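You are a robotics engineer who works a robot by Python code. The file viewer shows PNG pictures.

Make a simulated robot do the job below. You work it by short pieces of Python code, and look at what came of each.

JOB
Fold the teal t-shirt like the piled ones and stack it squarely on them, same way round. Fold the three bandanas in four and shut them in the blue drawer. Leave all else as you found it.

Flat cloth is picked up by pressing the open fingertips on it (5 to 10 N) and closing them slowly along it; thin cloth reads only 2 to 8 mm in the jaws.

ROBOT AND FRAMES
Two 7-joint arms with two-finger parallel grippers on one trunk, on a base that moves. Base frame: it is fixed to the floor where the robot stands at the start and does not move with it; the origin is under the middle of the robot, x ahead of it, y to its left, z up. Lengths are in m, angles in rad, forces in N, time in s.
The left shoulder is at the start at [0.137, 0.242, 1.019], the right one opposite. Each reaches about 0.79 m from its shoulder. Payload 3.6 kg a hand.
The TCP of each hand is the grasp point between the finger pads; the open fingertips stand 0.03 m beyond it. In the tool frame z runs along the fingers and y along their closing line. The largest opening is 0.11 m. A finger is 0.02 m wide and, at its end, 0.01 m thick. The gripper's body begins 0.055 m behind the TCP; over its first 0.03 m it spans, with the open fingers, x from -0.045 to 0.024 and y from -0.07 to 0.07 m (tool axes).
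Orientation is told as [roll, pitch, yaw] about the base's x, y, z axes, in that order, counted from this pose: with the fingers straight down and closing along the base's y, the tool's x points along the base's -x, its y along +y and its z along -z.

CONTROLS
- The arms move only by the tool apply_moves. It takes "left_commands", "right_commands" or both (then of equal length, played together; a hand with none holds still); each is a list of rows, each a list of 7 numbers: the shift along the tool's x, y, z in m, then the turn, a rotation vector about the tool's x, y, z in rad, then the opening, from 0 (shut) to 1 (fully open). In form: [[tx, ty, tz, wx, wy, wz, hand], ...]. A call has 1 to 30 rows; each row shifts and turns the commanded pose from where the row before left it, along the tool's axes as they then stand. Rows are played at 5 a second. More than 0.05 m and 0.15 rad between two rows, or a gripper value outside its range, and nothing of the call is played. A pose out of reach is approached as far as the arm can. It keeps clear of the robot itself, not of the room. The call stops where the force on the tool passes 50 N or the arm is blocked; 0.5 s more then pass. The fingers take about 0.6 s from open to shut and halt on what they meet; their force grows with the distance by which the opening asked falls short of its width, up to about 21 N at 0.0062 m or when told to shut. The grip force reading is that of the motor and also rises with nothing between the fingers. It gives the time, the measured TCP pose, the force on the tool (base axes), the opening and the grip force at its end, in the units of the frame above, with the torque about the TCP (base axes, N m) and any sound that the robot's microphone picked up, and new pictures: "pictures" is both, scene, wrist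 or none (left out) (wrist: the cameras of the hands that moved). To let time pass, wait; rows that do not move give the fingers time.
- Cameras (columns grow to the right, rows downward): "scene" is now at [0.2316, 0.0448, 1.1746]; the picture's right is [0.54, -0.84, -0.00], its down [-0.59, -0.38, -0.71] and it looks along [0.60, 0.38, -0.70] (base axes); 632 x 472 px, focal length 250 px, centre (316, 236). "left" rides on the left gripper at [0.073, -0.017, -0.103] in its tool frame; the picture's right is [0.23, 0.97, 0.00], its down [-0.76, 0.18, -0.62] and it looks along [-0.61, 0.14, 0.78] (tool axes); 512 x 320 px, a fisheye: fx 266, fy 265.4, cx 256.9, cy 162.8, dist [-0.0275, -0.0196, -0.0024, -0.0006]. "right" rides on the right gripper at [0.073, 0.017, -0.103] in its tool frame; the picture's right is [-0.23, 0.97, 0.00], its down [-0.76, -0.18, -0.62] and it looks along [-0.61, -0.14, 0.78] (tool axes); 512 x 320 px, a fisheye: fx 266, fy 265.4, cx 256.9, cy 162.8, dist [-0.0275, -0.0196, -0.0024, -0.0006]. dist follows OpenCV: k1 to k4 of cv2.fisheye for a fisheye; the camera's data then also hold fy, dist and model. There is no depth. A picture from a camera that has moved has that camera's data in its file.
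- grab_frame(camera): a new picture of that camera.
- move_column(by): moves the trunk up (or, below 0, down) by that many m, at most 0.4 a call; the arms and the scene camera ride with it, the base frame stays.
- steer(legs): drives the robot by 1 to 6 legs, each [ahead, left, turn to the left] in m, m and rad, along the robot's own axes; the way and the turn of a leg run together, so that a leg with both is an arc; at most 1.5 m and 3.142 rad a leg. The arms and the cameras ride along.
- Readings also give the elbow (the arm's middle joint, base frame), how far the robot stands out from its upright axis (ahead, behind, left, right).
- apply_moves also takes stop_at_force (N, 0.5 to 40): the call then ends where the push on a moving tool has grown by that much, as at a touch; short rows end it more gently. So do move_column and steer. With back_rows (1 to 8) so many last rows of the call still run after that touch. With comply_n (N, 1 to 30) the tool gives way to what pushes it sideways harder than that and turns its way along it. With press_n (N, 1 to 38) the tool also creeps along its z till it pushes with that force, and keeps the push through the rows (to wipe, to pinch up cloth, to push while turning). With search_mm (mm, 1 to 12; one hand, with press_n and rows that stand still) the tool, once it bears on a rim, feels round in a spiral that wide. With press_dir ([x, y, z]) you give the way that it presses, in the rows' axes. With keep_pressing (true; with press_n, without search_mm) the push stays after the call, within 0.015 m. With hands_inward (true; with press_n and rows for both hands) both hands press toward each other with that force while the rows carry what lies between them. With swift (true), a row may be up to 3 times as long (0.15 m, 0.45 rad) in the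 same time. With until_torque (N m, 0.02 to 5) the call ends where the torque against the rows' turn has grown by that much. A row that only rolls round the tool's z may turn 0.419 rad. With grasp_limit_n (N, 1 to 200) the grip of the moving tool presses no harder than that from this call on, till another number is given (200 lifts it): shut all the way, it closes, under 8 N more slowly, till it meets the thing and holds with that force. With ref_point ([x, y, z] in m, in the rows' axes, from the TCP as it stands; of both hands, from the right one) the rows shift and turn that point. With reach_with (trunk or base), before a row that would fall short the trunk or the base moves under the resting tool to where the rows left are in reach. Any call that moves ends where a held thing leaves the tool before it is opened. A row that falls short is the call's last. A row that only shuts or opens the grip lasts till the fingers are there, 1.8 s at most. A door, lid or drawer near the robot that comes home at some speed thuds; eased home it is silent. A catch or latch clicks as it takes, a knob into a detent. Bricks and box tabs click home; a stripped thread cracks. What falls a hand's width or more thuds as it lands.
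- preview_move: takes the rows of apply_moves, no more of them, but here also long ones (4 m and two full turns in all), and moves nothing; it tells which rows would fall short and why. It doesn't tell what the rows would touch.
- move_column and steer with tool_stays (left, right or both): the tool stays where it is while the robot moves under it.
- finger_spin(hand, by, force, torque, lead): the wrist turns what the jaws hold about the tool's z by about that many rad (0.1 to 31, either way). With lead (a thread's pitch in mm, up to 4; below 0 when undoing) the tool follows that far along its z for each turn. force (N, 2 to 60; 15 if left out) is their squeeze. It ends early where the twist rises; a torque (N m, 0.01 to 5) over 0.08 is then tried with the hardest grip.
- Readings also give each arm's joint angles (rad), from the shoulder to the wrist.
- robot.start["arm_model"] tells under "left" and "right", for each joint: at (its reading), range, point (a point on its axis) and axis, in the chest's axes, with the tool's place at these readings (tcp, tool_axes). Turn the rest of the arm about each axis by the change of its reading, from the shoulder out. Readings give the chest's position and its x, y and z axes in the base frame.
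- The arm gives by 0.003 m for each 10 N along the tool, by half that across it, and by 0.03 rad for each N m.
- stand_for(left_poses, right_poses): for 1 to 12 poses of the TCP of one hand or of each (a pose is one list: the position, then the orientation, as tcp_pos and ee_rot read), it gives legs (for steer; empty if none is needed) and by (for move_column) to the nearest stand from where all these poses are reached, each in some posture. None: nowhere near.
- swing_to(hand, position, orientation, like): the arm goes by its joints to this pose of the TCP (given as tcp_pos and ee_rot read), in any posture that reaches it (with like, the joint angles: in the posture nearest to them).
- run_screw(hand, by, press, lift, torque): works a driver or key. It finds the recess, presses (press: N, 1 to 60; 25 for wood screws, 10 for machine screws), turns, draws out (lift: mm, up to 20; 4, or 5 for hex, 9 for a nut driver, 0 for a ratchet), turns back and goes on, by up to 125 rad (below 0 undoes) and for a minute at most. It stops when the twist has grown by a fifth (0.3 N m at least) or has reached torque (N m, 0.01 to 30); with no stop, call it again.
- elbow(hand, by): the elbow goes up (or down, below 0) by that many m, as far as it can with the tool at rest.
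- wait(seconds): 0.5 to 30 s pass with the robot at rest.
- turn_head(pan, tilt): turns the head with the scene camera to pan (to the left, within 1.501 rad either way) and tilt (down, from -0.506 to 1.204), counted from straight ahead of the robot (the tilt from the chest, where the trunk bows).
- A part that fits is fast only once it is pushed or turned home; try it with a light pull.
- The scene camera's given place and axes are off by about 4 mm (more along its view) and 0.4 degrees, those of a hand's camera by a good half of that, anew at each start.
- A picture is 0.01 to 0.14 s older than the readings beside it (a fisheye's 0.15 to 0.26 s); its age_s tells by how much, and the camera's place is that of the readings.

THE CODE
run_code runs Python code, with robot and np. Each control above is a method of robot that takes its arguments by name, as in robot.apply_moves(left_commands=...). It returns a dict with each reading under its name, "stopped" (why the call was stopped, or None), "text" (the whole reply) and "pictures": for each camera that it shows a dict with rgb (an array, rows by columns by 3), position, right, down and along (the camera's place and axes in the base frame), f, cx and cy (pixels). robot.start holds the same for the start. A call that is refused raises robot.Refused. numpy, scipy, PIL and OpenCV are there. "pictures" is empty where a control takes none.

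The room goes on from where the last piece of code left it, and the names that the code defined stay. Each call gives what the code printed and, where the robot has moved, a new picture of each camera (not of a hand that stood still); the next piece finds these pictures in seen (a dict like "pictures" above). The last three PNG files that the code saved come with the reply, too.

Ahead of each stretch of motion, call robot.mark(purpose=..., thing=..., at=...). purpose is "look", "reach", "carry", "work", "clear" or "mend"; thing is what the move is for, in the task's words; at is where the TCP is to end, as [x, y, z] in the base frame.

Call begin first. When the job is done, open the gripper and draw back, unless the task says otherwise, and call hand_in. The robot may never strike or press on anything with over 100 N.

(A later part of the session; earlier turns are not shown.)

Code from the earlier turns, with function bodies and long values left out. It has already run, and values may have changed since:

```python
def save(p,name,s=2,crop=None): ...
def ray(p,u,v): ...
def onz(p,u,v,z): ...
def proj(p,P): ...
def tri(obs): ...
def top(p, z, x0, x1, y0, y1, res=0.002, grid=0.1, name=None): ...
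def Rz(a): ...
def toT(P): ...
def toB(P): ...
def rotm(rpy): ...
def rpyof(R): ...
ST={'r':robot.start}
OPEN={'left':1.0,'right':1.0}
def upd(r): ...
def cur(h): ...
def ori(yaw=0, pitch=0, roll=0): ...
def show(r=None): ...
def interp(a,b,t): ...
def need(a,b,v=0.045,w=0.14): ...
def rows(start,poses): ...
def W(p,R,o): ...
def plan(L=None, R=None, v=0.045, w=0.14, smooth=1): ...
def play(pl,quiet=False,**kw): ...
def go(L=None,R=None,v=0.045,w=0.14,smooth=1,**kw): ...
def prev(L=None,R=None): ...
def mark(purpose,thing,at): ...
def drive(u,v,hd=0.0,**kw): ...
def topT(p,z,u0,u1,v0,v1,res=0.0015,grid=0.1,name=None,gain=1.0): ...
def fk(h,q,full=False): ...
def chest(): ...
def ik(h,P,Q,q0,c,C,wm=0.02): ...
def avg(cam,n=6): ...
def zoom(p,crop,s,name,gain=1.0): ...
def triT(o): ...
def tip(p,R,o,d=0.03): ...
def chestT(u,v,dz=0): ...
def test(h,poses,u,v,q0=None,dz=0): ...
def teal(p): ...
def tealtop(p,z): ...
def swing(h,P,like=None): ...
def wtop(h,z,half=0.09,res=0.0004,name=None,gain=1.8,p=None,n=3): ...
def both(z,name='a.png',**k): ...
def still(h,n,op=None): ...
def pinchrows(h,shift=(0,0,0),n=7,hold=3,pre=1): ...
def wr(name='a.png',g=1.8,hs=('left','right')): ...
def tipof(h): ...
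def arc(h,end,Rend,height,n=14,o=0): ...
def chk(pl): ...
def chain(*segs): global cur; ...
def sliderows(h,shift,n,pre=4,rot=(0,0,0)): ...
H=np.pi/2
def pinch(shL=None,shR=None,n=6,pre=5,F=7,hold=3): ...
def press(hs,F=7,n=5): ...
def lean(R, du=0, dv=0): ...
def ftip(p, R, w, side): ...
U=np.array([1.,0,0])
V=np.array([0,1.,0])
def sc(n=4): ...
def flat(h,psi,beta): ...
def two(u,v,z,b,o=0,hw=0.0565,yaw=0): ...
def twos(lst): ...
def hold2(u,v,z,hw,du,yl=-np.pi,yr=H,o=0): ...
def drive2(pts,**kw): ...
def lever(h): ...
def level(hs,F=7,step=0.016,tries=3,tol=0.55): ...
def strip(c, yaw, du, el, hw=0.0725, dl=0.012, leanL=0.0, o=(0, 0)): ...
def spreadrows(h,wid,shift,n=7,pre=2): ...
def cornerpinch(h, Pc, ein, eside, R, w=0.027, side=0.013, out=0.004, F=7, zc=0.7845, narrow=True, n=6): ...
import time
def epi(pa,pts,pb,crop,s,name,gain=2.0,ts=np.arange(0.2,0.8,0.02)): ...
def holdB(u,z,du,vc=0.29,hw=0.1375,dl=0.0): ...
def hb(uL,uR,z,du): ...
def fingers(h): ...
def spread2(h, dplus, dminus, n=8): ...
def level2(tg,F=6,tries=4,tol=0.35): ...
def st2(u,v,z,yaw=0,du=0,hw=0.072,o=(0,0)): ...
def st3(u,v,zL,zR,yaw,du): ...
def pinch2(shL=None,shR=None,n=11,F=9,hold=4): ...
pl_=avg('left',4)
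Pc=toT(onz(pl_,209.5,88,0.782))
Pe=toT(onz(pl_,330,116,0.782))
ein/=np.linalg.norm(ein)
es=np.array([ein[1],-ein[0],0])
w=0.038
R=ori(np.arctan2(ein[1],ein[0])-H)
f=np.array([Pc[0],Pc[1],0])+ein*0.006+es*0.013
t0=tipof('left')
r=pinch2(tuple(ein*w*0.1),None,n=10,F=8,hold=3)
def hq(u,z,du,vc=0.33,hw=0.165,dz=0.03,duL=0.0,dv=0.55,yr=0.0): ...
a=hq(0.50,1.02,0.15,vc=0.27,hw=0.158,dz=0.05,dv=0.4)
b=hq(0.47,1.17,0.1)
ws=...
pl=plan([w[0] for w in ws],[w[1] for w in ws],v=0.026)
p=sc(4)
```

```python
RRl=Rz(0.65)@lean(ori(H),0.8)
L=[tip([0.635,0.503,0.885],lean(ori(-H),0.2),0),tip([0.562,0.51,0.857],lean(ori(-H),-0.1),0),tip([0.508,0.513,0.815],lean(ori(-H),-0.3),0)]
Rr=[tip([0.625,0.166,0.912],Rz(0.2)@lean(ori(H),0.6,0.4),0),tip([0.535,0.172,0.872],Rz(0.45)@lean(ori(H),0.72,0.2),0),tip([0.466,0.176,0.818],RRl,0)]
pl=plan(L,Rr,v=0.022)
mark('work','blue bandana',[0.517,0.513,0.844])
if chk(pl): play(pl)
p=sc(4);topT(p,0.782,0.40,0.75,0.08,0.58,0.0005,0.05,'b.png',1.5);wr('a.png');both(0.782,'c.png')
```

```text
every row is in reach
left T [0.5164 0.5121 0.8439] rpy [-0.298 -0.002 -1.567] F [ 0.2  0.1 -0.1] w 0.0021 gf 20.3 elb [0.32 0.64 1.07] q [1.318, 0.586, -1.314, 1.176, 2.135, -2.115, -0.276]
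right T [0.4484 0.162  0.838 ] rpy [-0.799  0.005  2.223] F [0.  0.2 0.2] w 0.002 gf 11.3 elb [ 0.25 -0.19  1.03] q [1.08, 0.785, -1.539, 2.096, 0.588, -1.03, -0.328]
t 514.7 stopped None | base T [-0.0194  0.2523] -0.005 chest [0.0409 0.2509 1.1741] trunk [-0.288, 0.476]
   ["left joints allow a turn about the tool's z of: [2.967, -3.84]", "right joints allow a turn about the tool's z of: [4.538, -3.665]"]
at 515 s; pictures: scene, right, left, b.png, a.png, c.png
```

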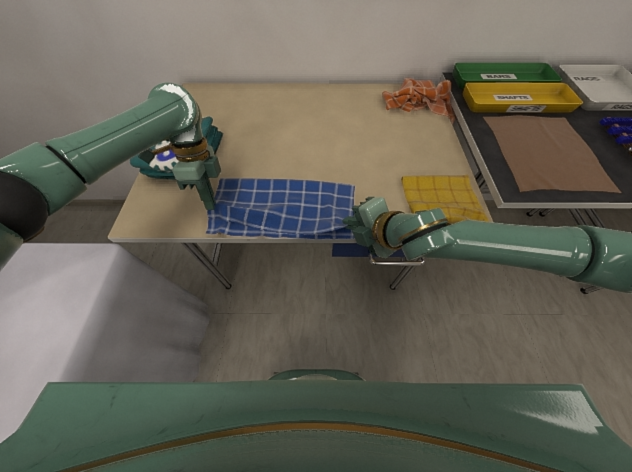

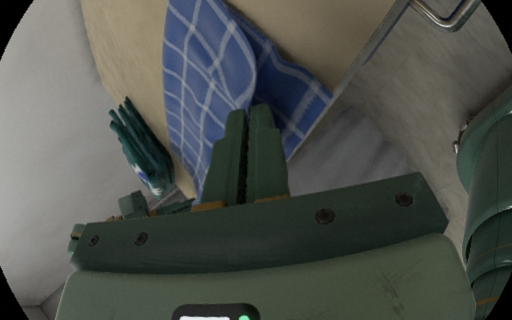

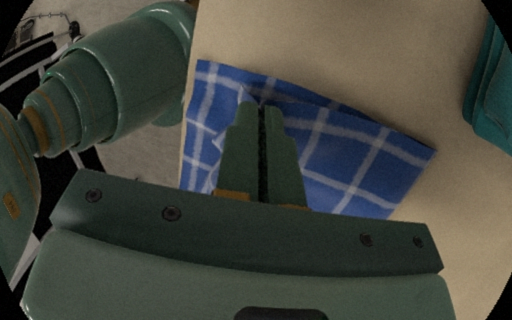

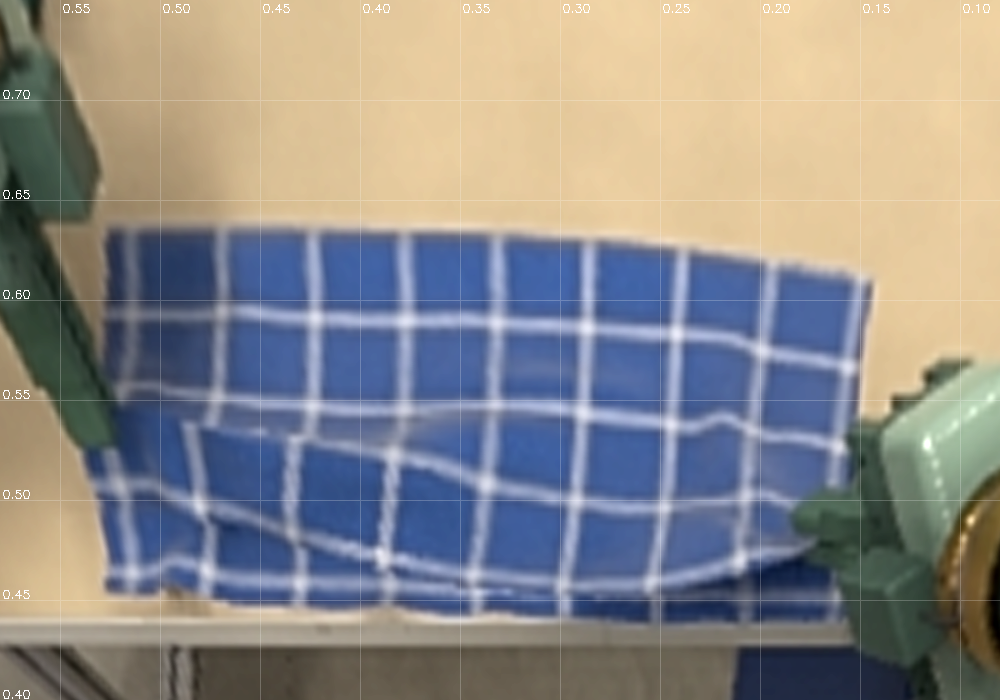

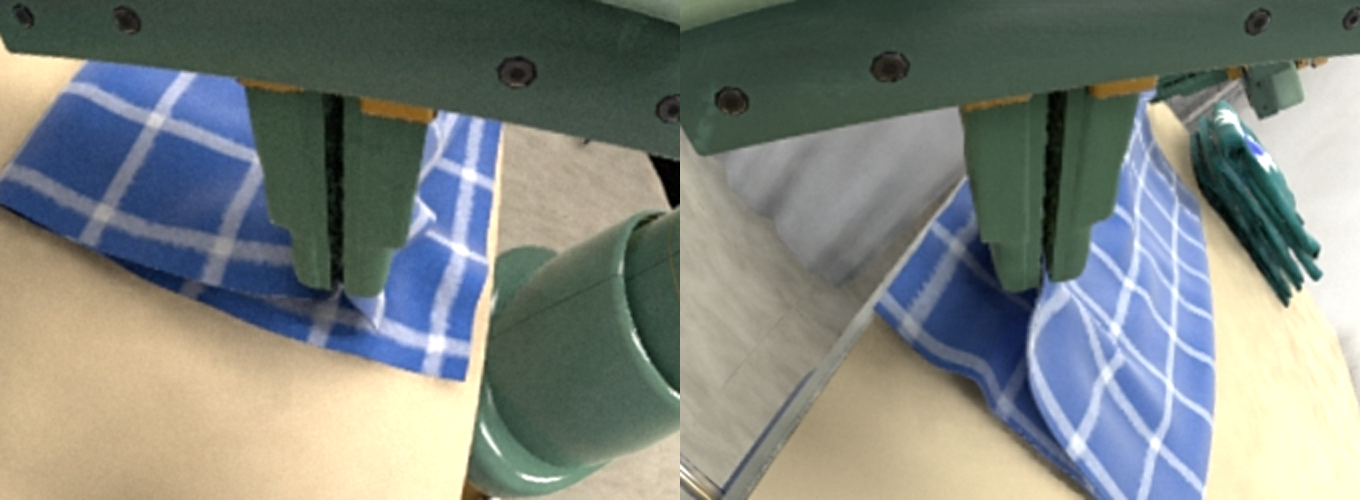

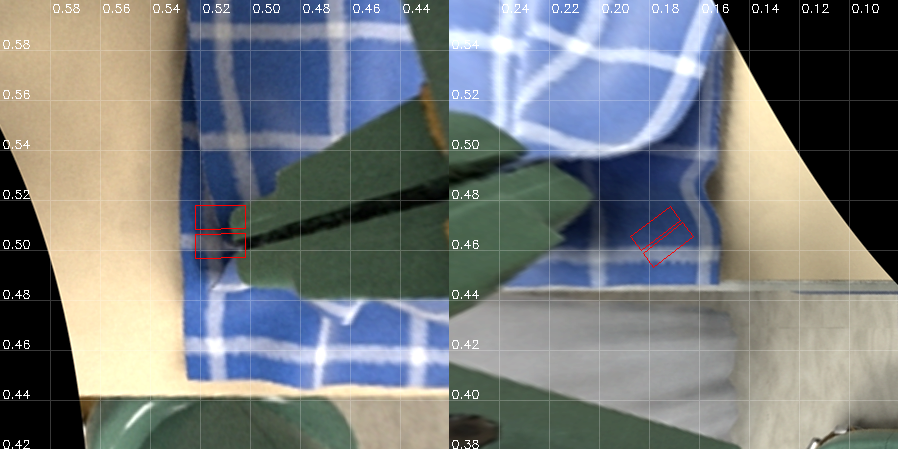

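```python
mark('work','blue bandana',[0.508,0.514,0.812])
go([tip([0.506,0.514,0.798],lean(ori(-H),-0.1),0),tip([0.508,0.514,0.7845],ori(-H),0)],[tip([0.473,0.18,0.806],RRl,0),tip([0.478,0.182,0.794],RRl,0)],v=0.012,quiet=True)
r=press(['left'],6,4)
r=upd(robot.apply_moves(left_commands=spreadrows('left',0.016,(-0.007,0,0),n=3,pre=0),press_n=6));OPEN['left']=0.016/0.11
level2({'left':0.1},6,tries=2,tol=0.45)
a,oa=spread2('left',(0,0),(-0.026,0.0),n=5)
r=upd(robot.apply_moves(left_commands=a,press_n=6));OPEN['left']=oa;print(lever('left')[0])
p=sc(4);topT(p,0.782,0.40,0.75,0.08,0.58,0.0005,0.05,'b.png',1.5);wr('a.png');both(0.782,'c.png')
```

```text
{'left': (array([0.5083, 0.5143, 0.7815]), 5.7)}
levers {'left': -0.91} {'left': 7.0}
levers {'left': 1.31} {'left': 8.0}
levers {'left': -0.28} {'left': 6.3}
-1.1612068820012436
at 521 s; pictures: scene, right, left, b.png, a.png, c.png
```

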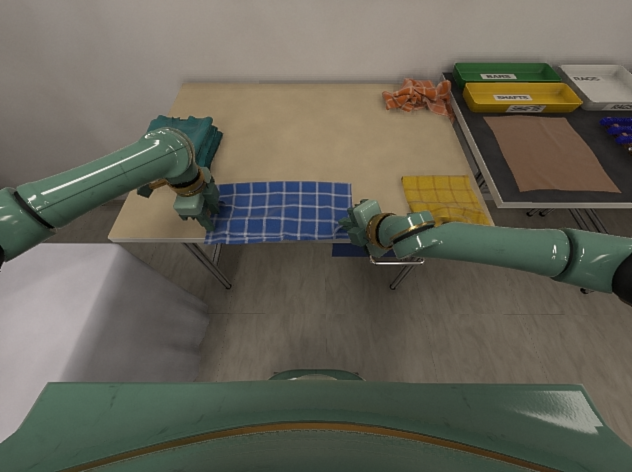

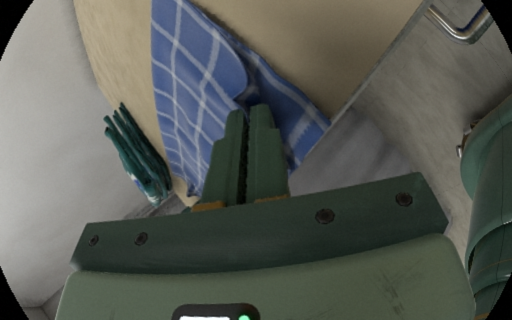

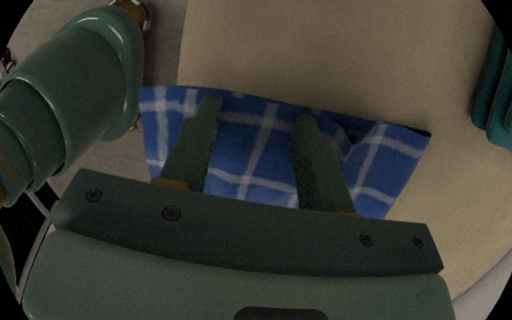

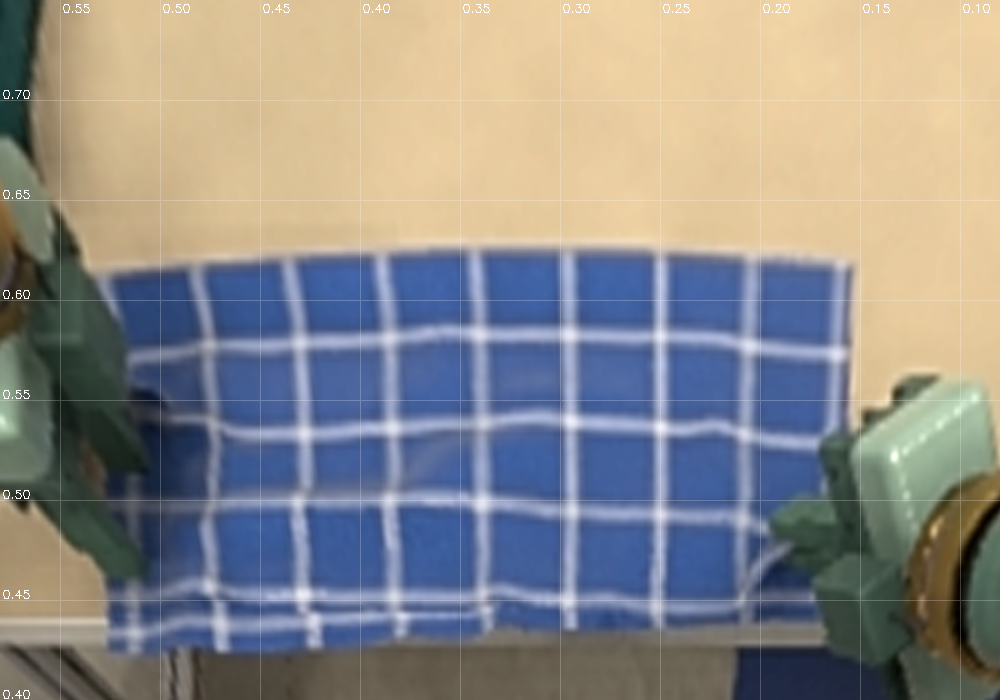

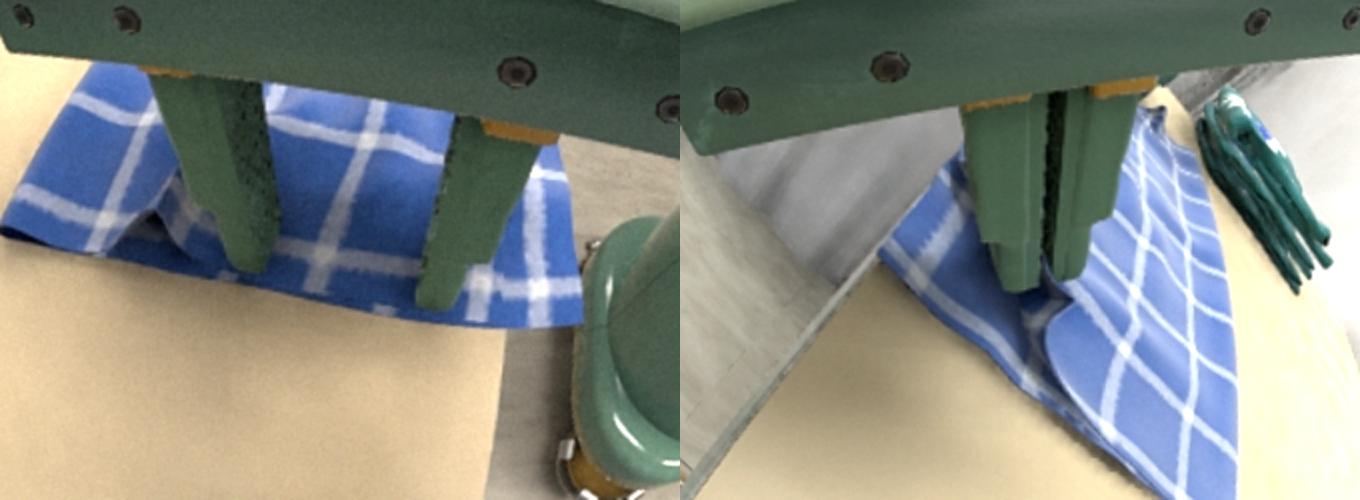

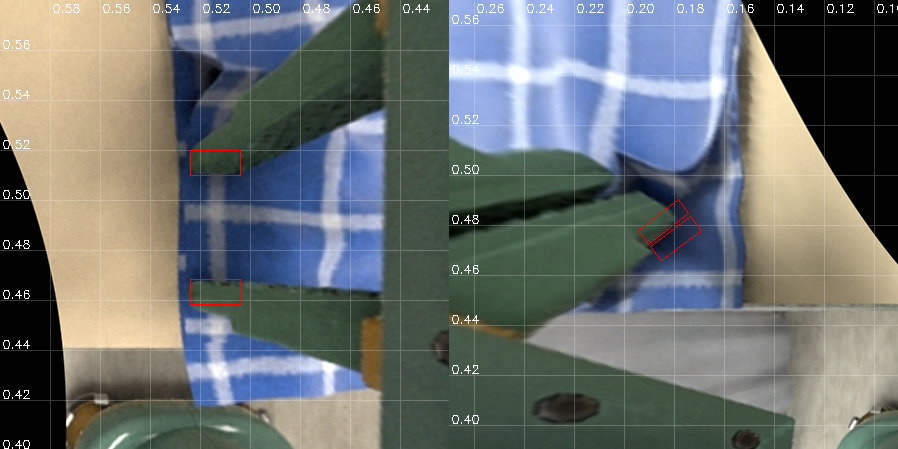

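```python
mark('clear','blue bandana',[0.42,0.13,0.87])
tr=tipof('right');RR0=cur('right')[1];yr=RR0[:,1]*np.sign(RR0[2,1]);zr=RR0[:,2]
tl=tipof('left');RL0=cur('left')[1];ol=OPEN['left']
seg1=([tip(tl+[0,0,0.008],RL0,ol),tip(tl+[0,0,0.02],RL0,ol)],[tip(tr+yr*0.004,RR0,0.1),tip(tr+yr*0.008,RR0,0.17)],0.005)
seg2=([tip([0.47,0.47,0.84],lean(ori(-H),0.2),ol)],[tip(tr+yr*0.008-zr*0.05,RR0,0.22)],0.015)
play(chain(seg1,seg2))
p=sc(4);topT(p,0.782,0.40,0.75,0.08,0.58,0.0005,0.05,'b.png',1.5)
pr_=avg('right',4);zoom(pr_,(150,0,400,200),4,'a.png',2.2);wtop('right',0.782,half=0.09,res=0.00025,name='c.png',p=pr_)
```

```text
left T [0.4633 0.4703 0.8666] rpy [ 0.192  0.005 -1.567] F [ 0.2 -0.  -0.1] w 0.0423 gf 0.0 elb [0.26 0.71 1.06] q [1.178, 0.838, -1.265, 1.95, 1.593, -1.815, 0.058]
right T [0.4373 0.1508 0.8555] rpy [-0.801 -0.005  2.221] F [-0.1  0.2  0.1] w 0.025 gf 0.1 elb [ 0.24 -0.21  1.04] q [1.091, 0.846, -1.524, 2.178, 0.625, -1.052, -0.323]
t 524.8 stopped None | base T [-0.0194  0.2523] -0.005 chest [0.0407 0.2508 1.1741] trunk [-0.288, 0.476]
   ["left joints allow a turn about the tool's z of: [2.967, -2.793]", "right joints allow a turn about the tool's z of: [4.363, -3.665]"]
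at 525 s; pictures: scene, right, left, b.png, a.png, c.png
```

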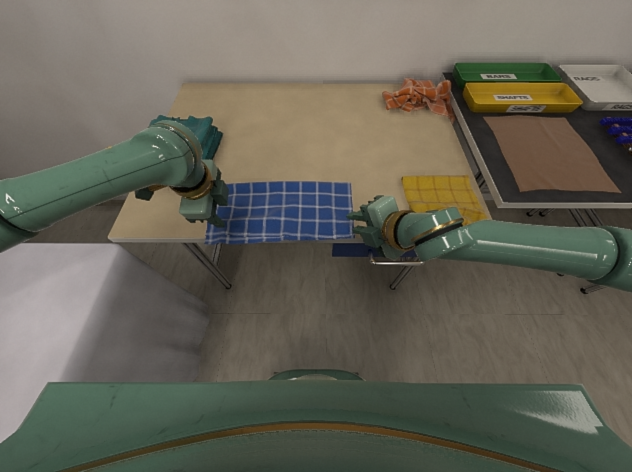

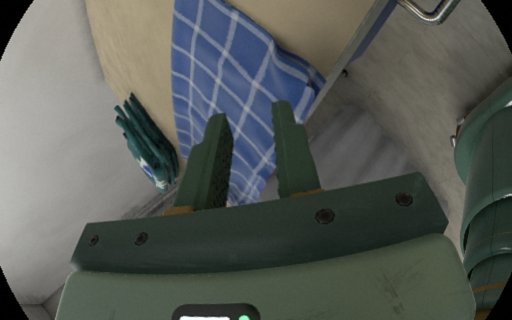

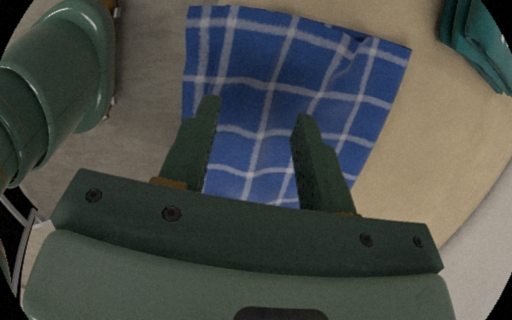

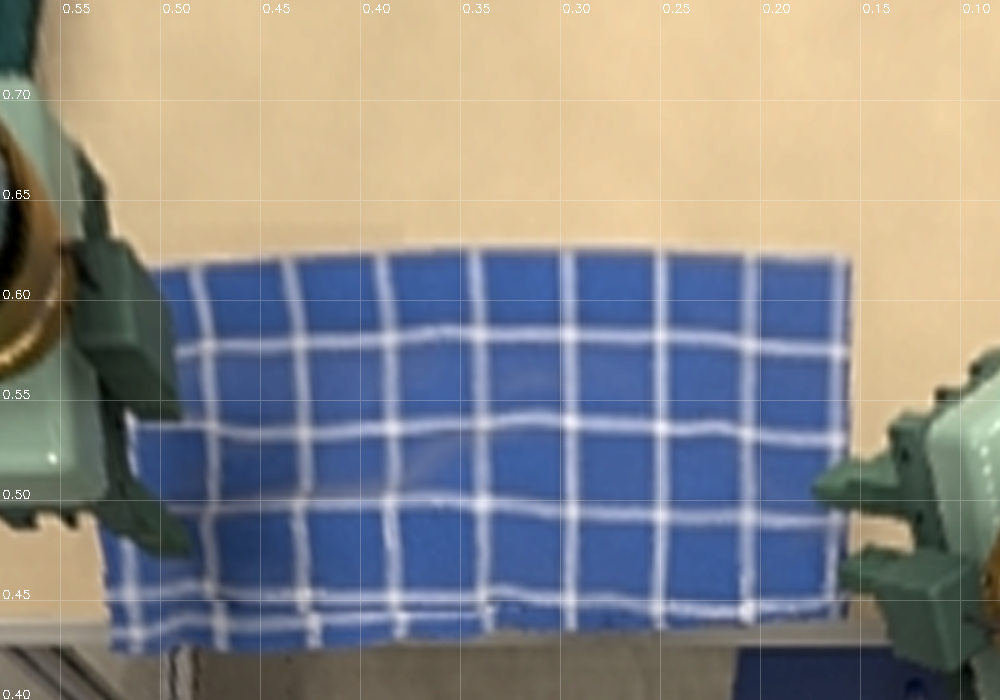

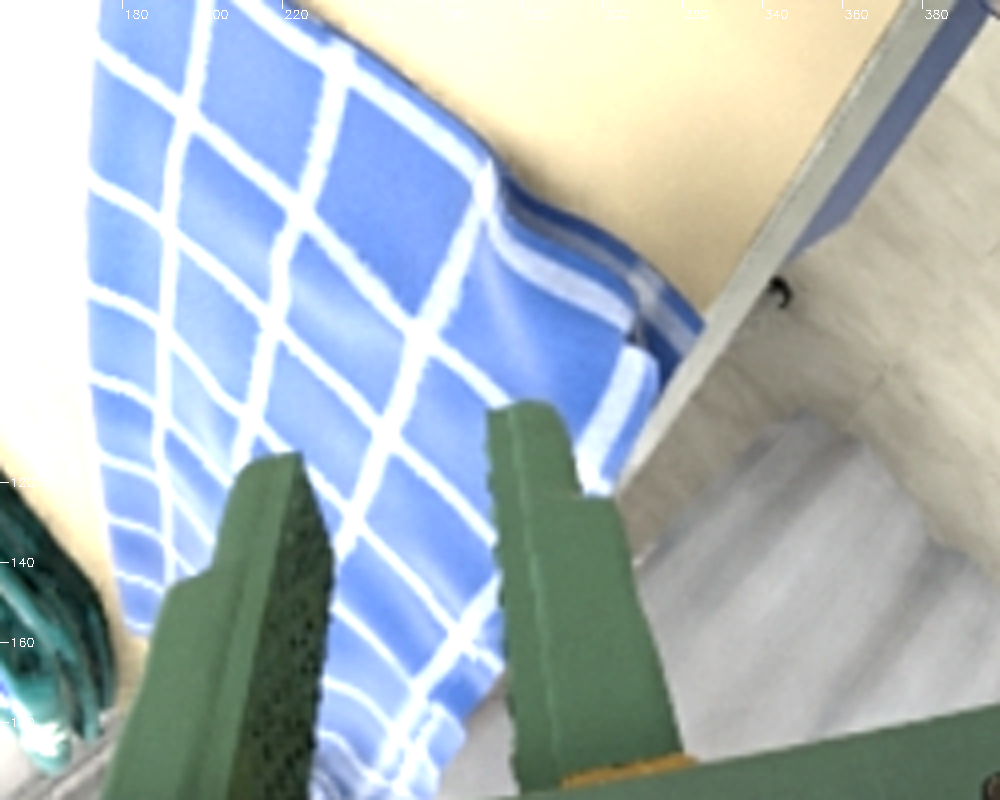

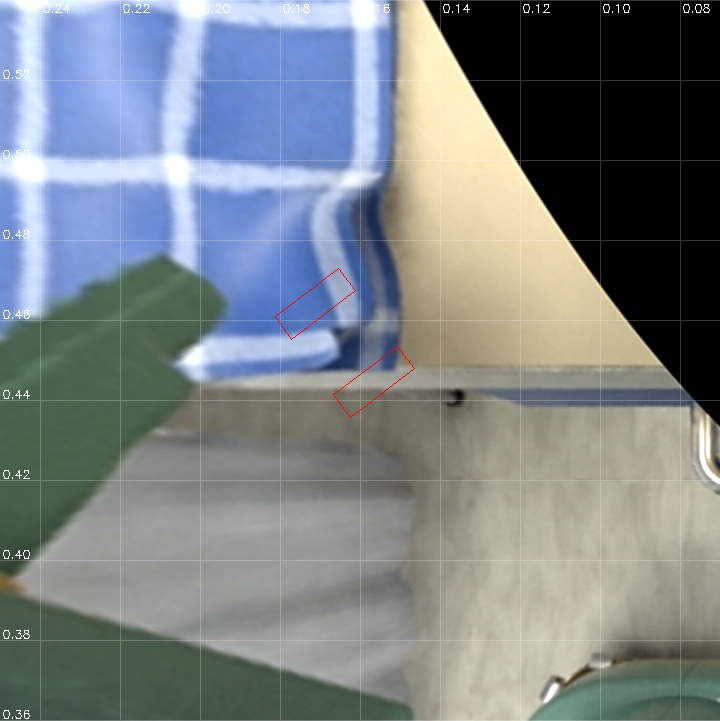

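```python
mark('work','blue bandana short end',[0.48,0.195,0.812])
w2=0.048;o2=w2/0.11
RF=Rz(-0.15)@lean(ori(-H),1.1)
L=[tip([0.42,0.43,0.83],Rz(-0.1)@lean(ori(-H),0.6),0.45),tip([0.39,0.37,0.80],Rz(-0.15)@lean(ori(-H),0.9),0.45),tip([0.385,0.35,0.79],RF,0.45)]
Rr=[tip([0.49,0.18,0.825],Rz(0.2)@lean(ori(2.5),0.3),0.35),tip([0.505,0.195,0.80],ori(np.pi),o2),tip([0.505,0.195,0.784],ori(np.pi),o2)]
pl=plan(L,Rr,v=0.025)
if chk(pl): play(pl,quiet=True)
r=press(['right'],5,3)
if r['right_force'][2]<2.5: r=press(['right'],5,3)
r=upd(robot.apply_moves(right_commands=sliderows('right',(-0.022,0,0),4,pre=0),press_n=5))
mark('reach','blue bandana short end',[0.585,0.192,0.84])
t=tipof('right')
L=[tip([0.385,0.33,0.788],RF,0.45),tip([0.385,0.25,0.785],RF,0.45),tip([0.388,0.185,0.782],RF,0.45)]
Rr=[tip(t+[0.002,0,0.022],ori(np.pi),o2),tip([0.54,0.193,0.815],ori(np.pi),o2),tip([0.585,0.192,0.812],ori(np.pi),o2)]
pl=plan(L,Rr,v=0.025)
if chk(pl): play(pl)
pl_=avg('left',5);p=sc(4)
zoom(pl_,(130,10,380,210),4,'a.png',2.2);both(0.781,'c.png',half=0.08,res=0.000355);topT(p,0.782,0.38,0.75,0.08,0.58,0.0005,0.05,'b.png',1.5)
```

```text
every row is in reach
{'right': (array([0.505 , 0.1956, 0.7815]), 5.6)}
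every row is in reach
left T [0.3615 0.1892 0.7951] rpy [ 1.105 -0.002 -1.72 ] F [ 0.4 -0.3 -0.4] w 0.0483 gf 0.1 elb [0.19 0.5  0.89] q [0.599, 0.131, -1.58, 1.78, -0.087, -1.819, 0.464]
right T [0.5837 0.1921 0.8401] rpy [ 0.002  -0.002   3.1392] F [-0.1  0.1  0. ] w 0.0479 gf 0.0 elb [0.36 0.02 1.09] q [1.471, 0.072, -1.581, 0.833, 1.894, -1.649, -1.866]
t 533.1 stopped None | base T [-0.0194  0.2523] -0.005 chest [0.0406 0.2507 1.1743] trunk [-0.288, 0.476]
   ["left joints allow a turn about the tool's z of: [4.712, -2.618]", "right joints allow a turn about the tool's z of: [5.236, -1.047]"]
at 533 s; pictures: scene, right, left, a.png, c.png, b.png
```

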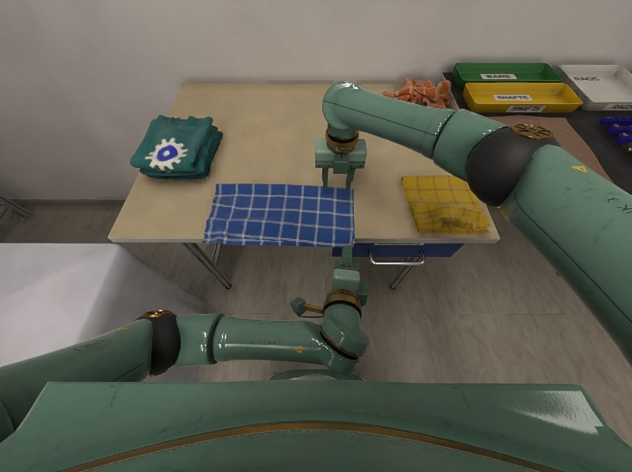

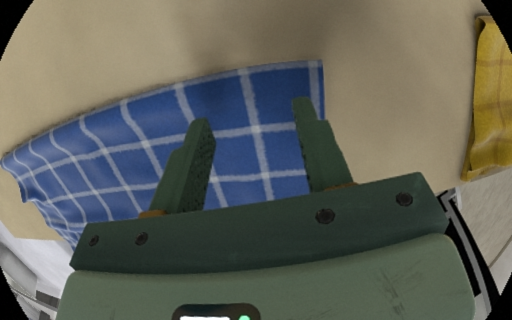

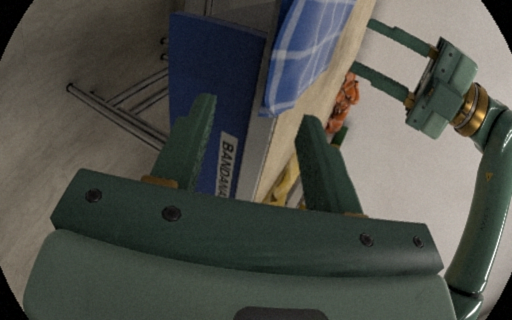

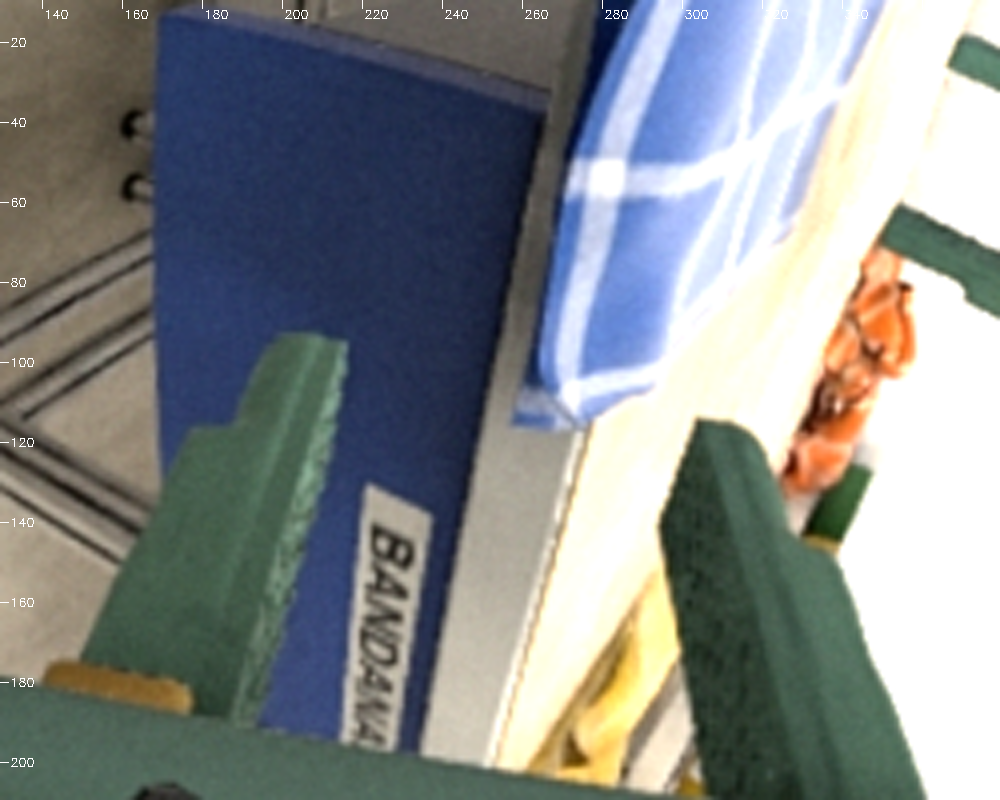

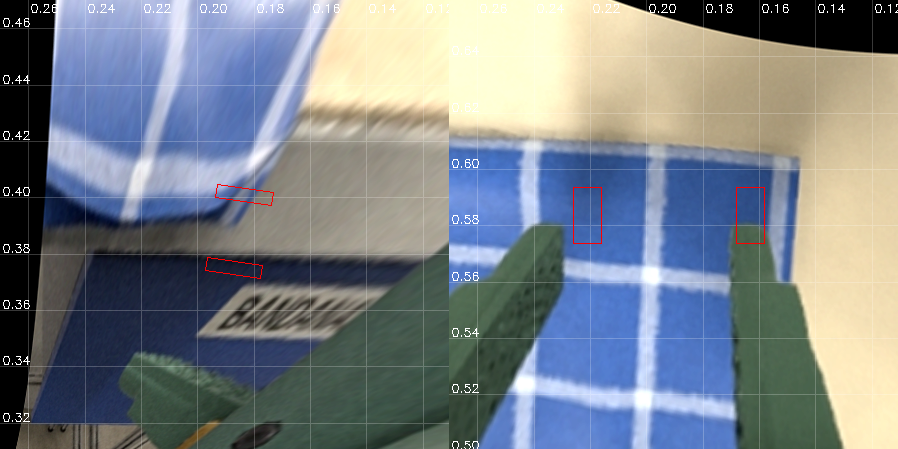

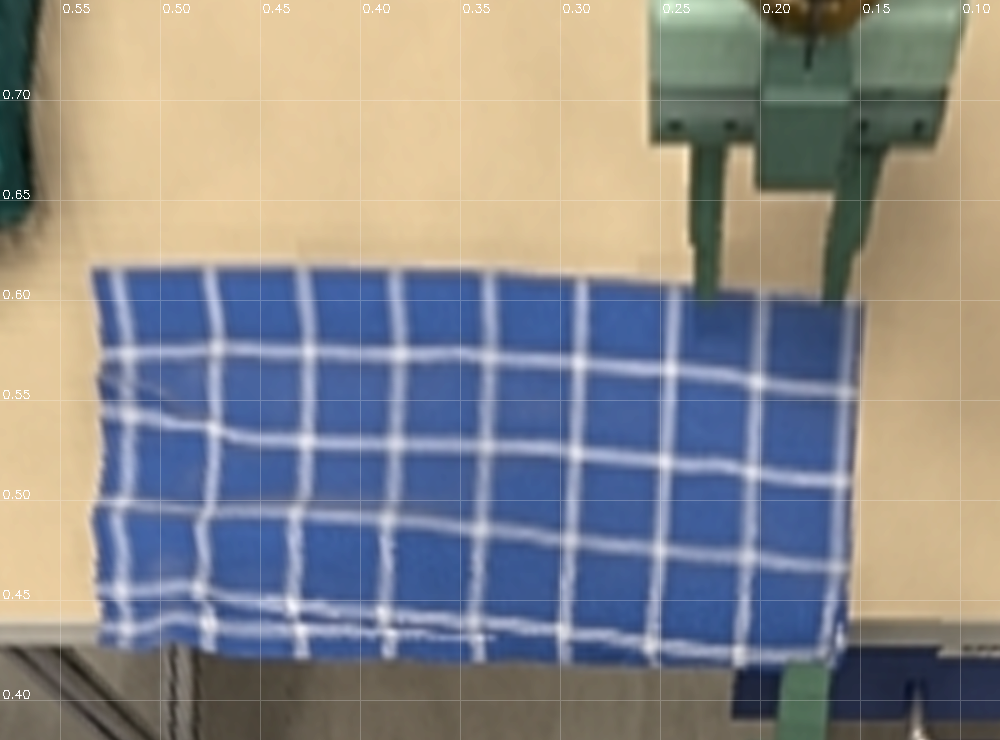

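```python
mark('reach','blue bandana short end',[0.41,0.178,0.795])
Rp=ori(np.pi-0.08)
pl=plan([tip([0.41,0.178,0.781],RF,0.45),tip([0.443,0.173,0.781],RF,0.45)],[tip([0.592,0.184,0.80],Rp,o2),tip([0.592,0.184,0.792],Rp,o2)],v=0.015)
play(pl,quiet=True,)
print(ST['r']['left_force'])
ps=[tip(np.array([0.443,0.173,0.781])+np.array([-0.007,0.001,0.0005])*min(1,s),RF,max(0,0.45*(1-s))) for s in (0.25,0.5,0.75,0.9,1,1,1)]
play({'left':ps})
pl_=avg('left',3);zoom(pl_,(130,10,380,210),4,'a.png',2.2);wtop('right',0.782,half=0.07,res=0.0002,name='c.png')
```

```text
[0.1, -0.4, -0.1]
left T [0.4099 0.1774 0.7963] rpy [ 1.098 -0.004 -1.722] F [ 1.  -0.5  2.5] w 0.0023 gf 21.3 elb [0.22 0.49 0.9 ] q [0.7, 0.089, -1.545, 1.665, -0.024, -1.714, 0.433]
right T [0.5925 0.1836 0.822 ] rpy [-0.005  -0.003   3.0652] F [-0.2  0.1  0.3] w 0.0479 gf 0.1 elb [0.36 0.03 1.08] q [1.44, 0.04, -1.571, 0.717, 1.869, -1.606, -1.892]
t 536.3 stopped None | base T [-0.0194  0.2523] -0.005 chest [0.0408 0.2509 1.1743] trunk [-0.288, 0.476]
   ["left joints allow a turn about the tool's z of: [4.538, -2.269]"]
at 536 s; pictures: scene, right, left, a.png, c.png
```

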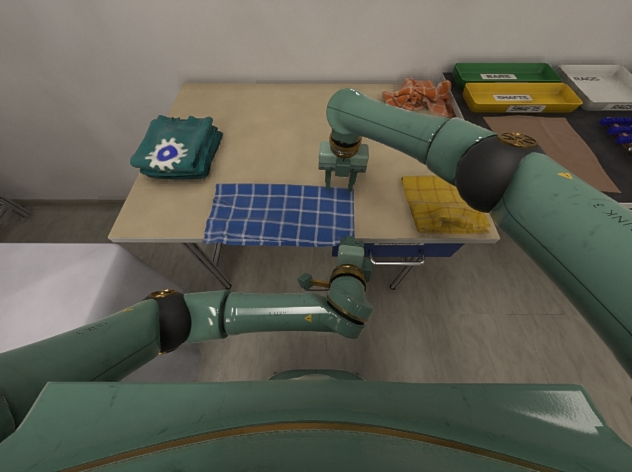

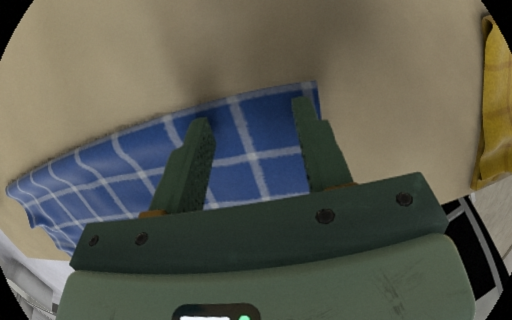

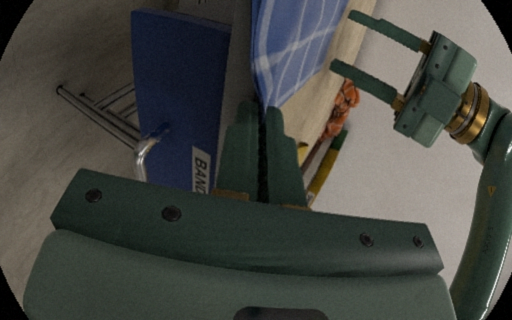

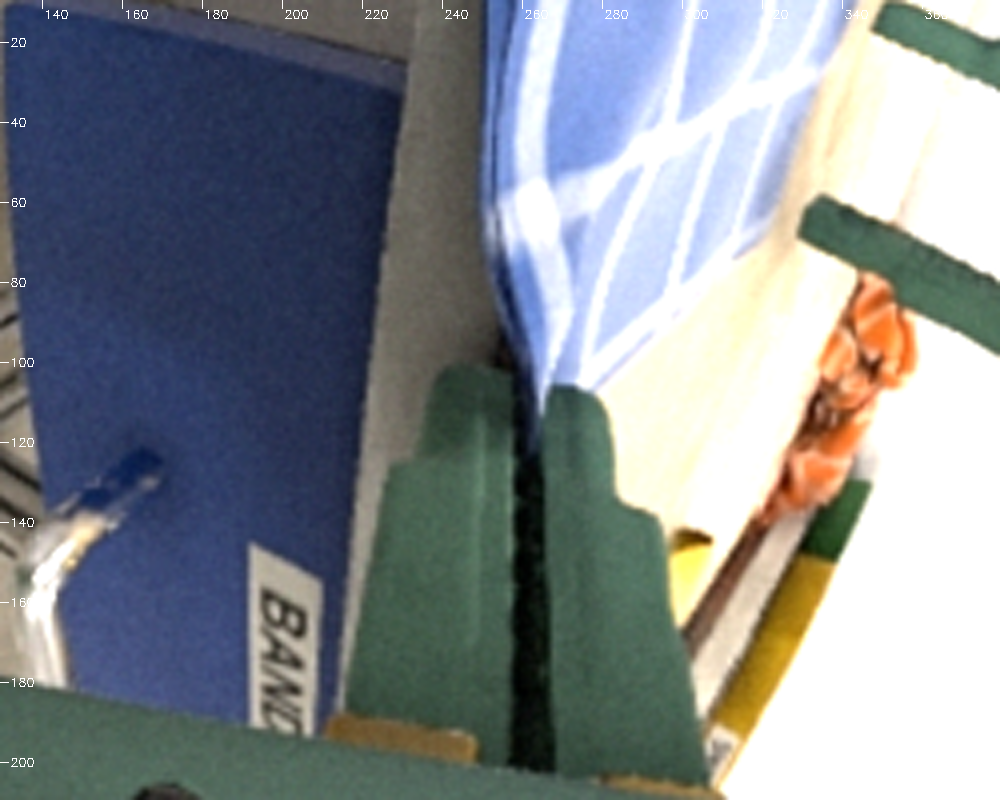

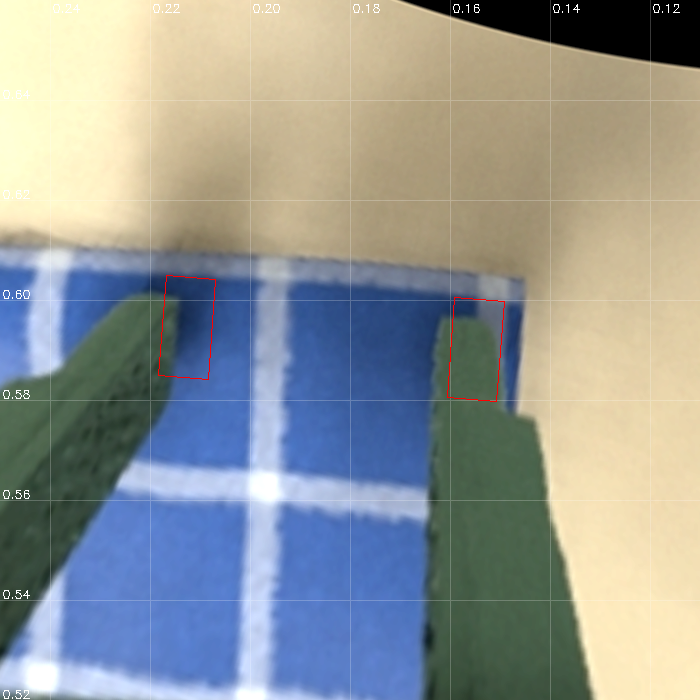

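```python
mark('work','blue bandana short end',[0.593,0.195,0.812])
go(None,[tip([0.593,0.182,0.784],Rp,o2)],v=0.015,quiet=True)
r=press(['right'],9,4)
level2({'right':0.0},9,tries=2,tol=0.45)
r=pinch(None,(0.001,0.012,0),n=11,pre=0,F=9,hold=4)
if r['right_width']>0.001:
    mark('work','blue bandana',[0.42,0.185,0.85])
    go([tip(tipof('left')+[0.003,0.003,0.05],Rz(-0.15)@lean(ori(-H),0.95),0)],[tip(tipof('right')+[-0.003,0.012,0.05],cur('right')[1],0)],v=0.015)
wr('a.png')
```

```text
{'right': (array([0.5931, 0.1821, 0.7816]), 9.2)}
levers {'right': 0.86} {'right': 9.2}
levers {'right': 0.85} {'right': 9.1}
levers {'right': 0.05} {'right': 10.0}
left T [0.4092 0.1776 0.7963] rpy [ 1.1   -0.003 -1.722] F [ 2.  -0.6  2.5] w 0.0023 gf 20.5 elb [0.22 0.49 0.9 ] q [0.7, 0.089, -1.546, 1.663, -0.024, -1.712, 0.435]
right T [0.5938 0.1947 0.8116] rpy [0.023  0.003  3.0582] F [-3.1 -2.  10.2] w 0.0075 gf 13.5 elb [0.36 0.05 1.08] q [1.421, -0.051, -1.567, 0.574, 1.838, -1.595, -1.932]
t 542.8 stopped None | base T [-0.0194  0.2523] -0.005 chest [0.0398 0.2507 1.1745] trunk [-0.288, 0.476]
   ["right joints allow a turn about the tool's z of: [5.061, -1.047]"]
left T [0.4149 0.1801 0.8495] rpy [ 0.951  0.    -1.724] F [ 0.4 -0.5 -0.2] w 0.0023 gf 21.1 elb [0.22 0.49 0.9 ] q [0.689, 0.068, -1.356, 1.84, 0.244, -1.885, 0.243]
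right T [0.5902 0.2068 0.8583] rpy [0.021  0.003  3.0572] F [-0.4 -0.1  0. ] w 0.0033 gf 5.0 elb [0.36 0.04 1.1 ] q [1.491, 0.005, -1.539, 0.752, 1.894, -1.716, -1.773]
t 544.4 stopped None | base T [-0.0194  0.2523] -0.005 chest [0.041  0.251  1.1741] trunk [-0.288, 0.476]
   ["left joints allow a turn about the tool's z of: [4.363, -1.571]", "right joints allow a turn about the tool's z of: [5.061, -1.222]"]
at 544 s; pictures: scene, right, left, a.png
```

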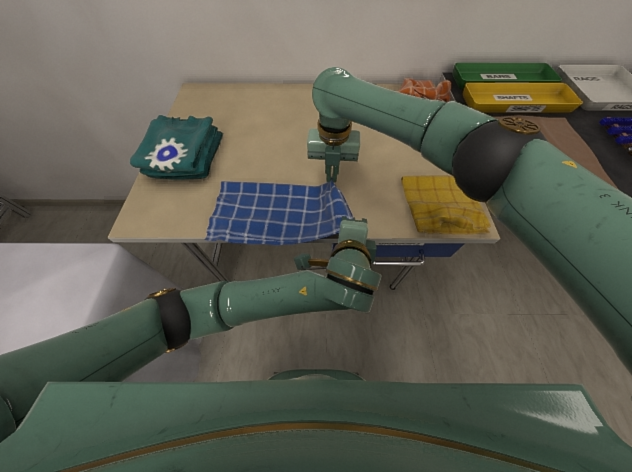

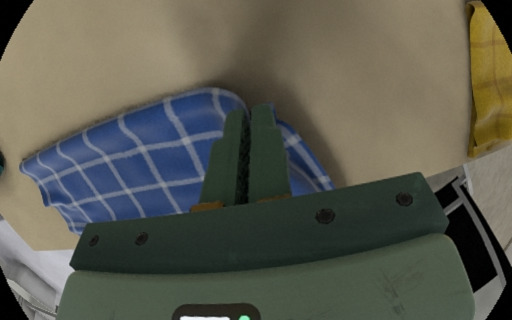

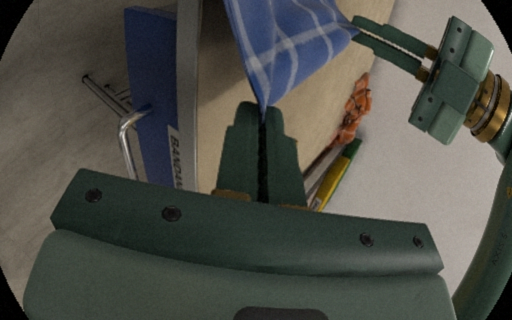

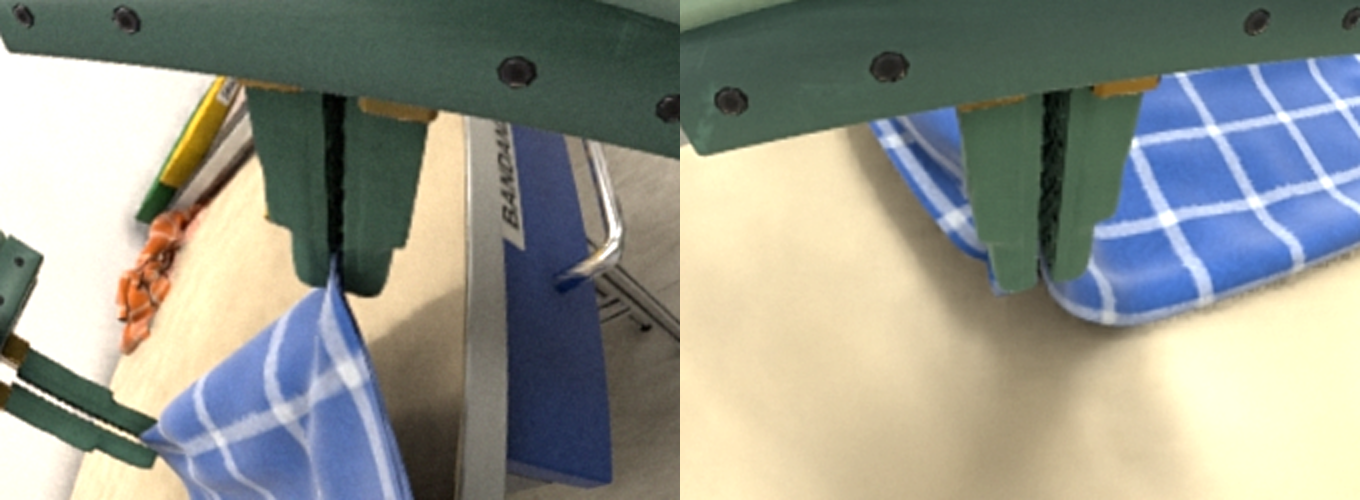

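```python
def s4(u,v,z,yaw=0,du=0,dz=0.04,dl=0.0,hw=0.0735,tl=0.8):
    # left: flat grip pointing at the right hand; right: pinch. z is the right hand's height; dl: left behind along the strip
    Q=Rz(yaw);c=np.array([u,v,z]);lat=Q@V;ax=Q@U
    RLf=lean(Q@lean(ori(-np.pi),0,-tl),du)
    return tip(c+lat*hw+np.array([0,0,dz])-ax*dl,RLf,0),tip(c-lat*hw+np.array([0.008*np.cos(yaw),0,0]),lean(ori(H+yaw),du),0)
ws=[s4(0.515,0.25,0.93,1.35,dz=0.025,dl=0.02,tl=0.85),s4(0.49,0.23,1.09,0.75),s4(0.43,0.16,1.125,0.2),s4(0.402,0.133,1.11,0),s4(0.398,0.133,1.05,0)]
pl=plan([w[0] for w in ws],[w[1] for w in ws],v=0.035,w=0.14)
ws2=[s4(0.475,0.133,0.99,0,0.05),s4(0.58,0.133,0.925,0,0.25,dz=0.035,dl=-0.01),s4(0.70,0.133,0.885,0,0.5,dz=0.03,dl=-0.02)]
pl2=chain(([w[0] for w in ws],[w[1] for w in ws],0.035),([w[0] for w in ws2],[w[1] for w in ws2],0.025))
ok=chk(pl2)
mark('carry','blue bandana',[0.398,0.228,1.11])
if ok: play(pl)
time.sleep(2)
p=sc(2);zoom(p,(240,100,540,370),3,'b.png',1.7);wr('a.png')
```

```text
left hand would fall short: row 17 (row 17: joint 7 at its end (1 is at the shoulder); short by 0.013 m and 0.017 rad; the last pose is in reach with the trunk moved by -0.15 m; with reach_with the robot looks for a place from which the rows are in reach)
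at 544 s; pictures: scene, b.png, a.png
```

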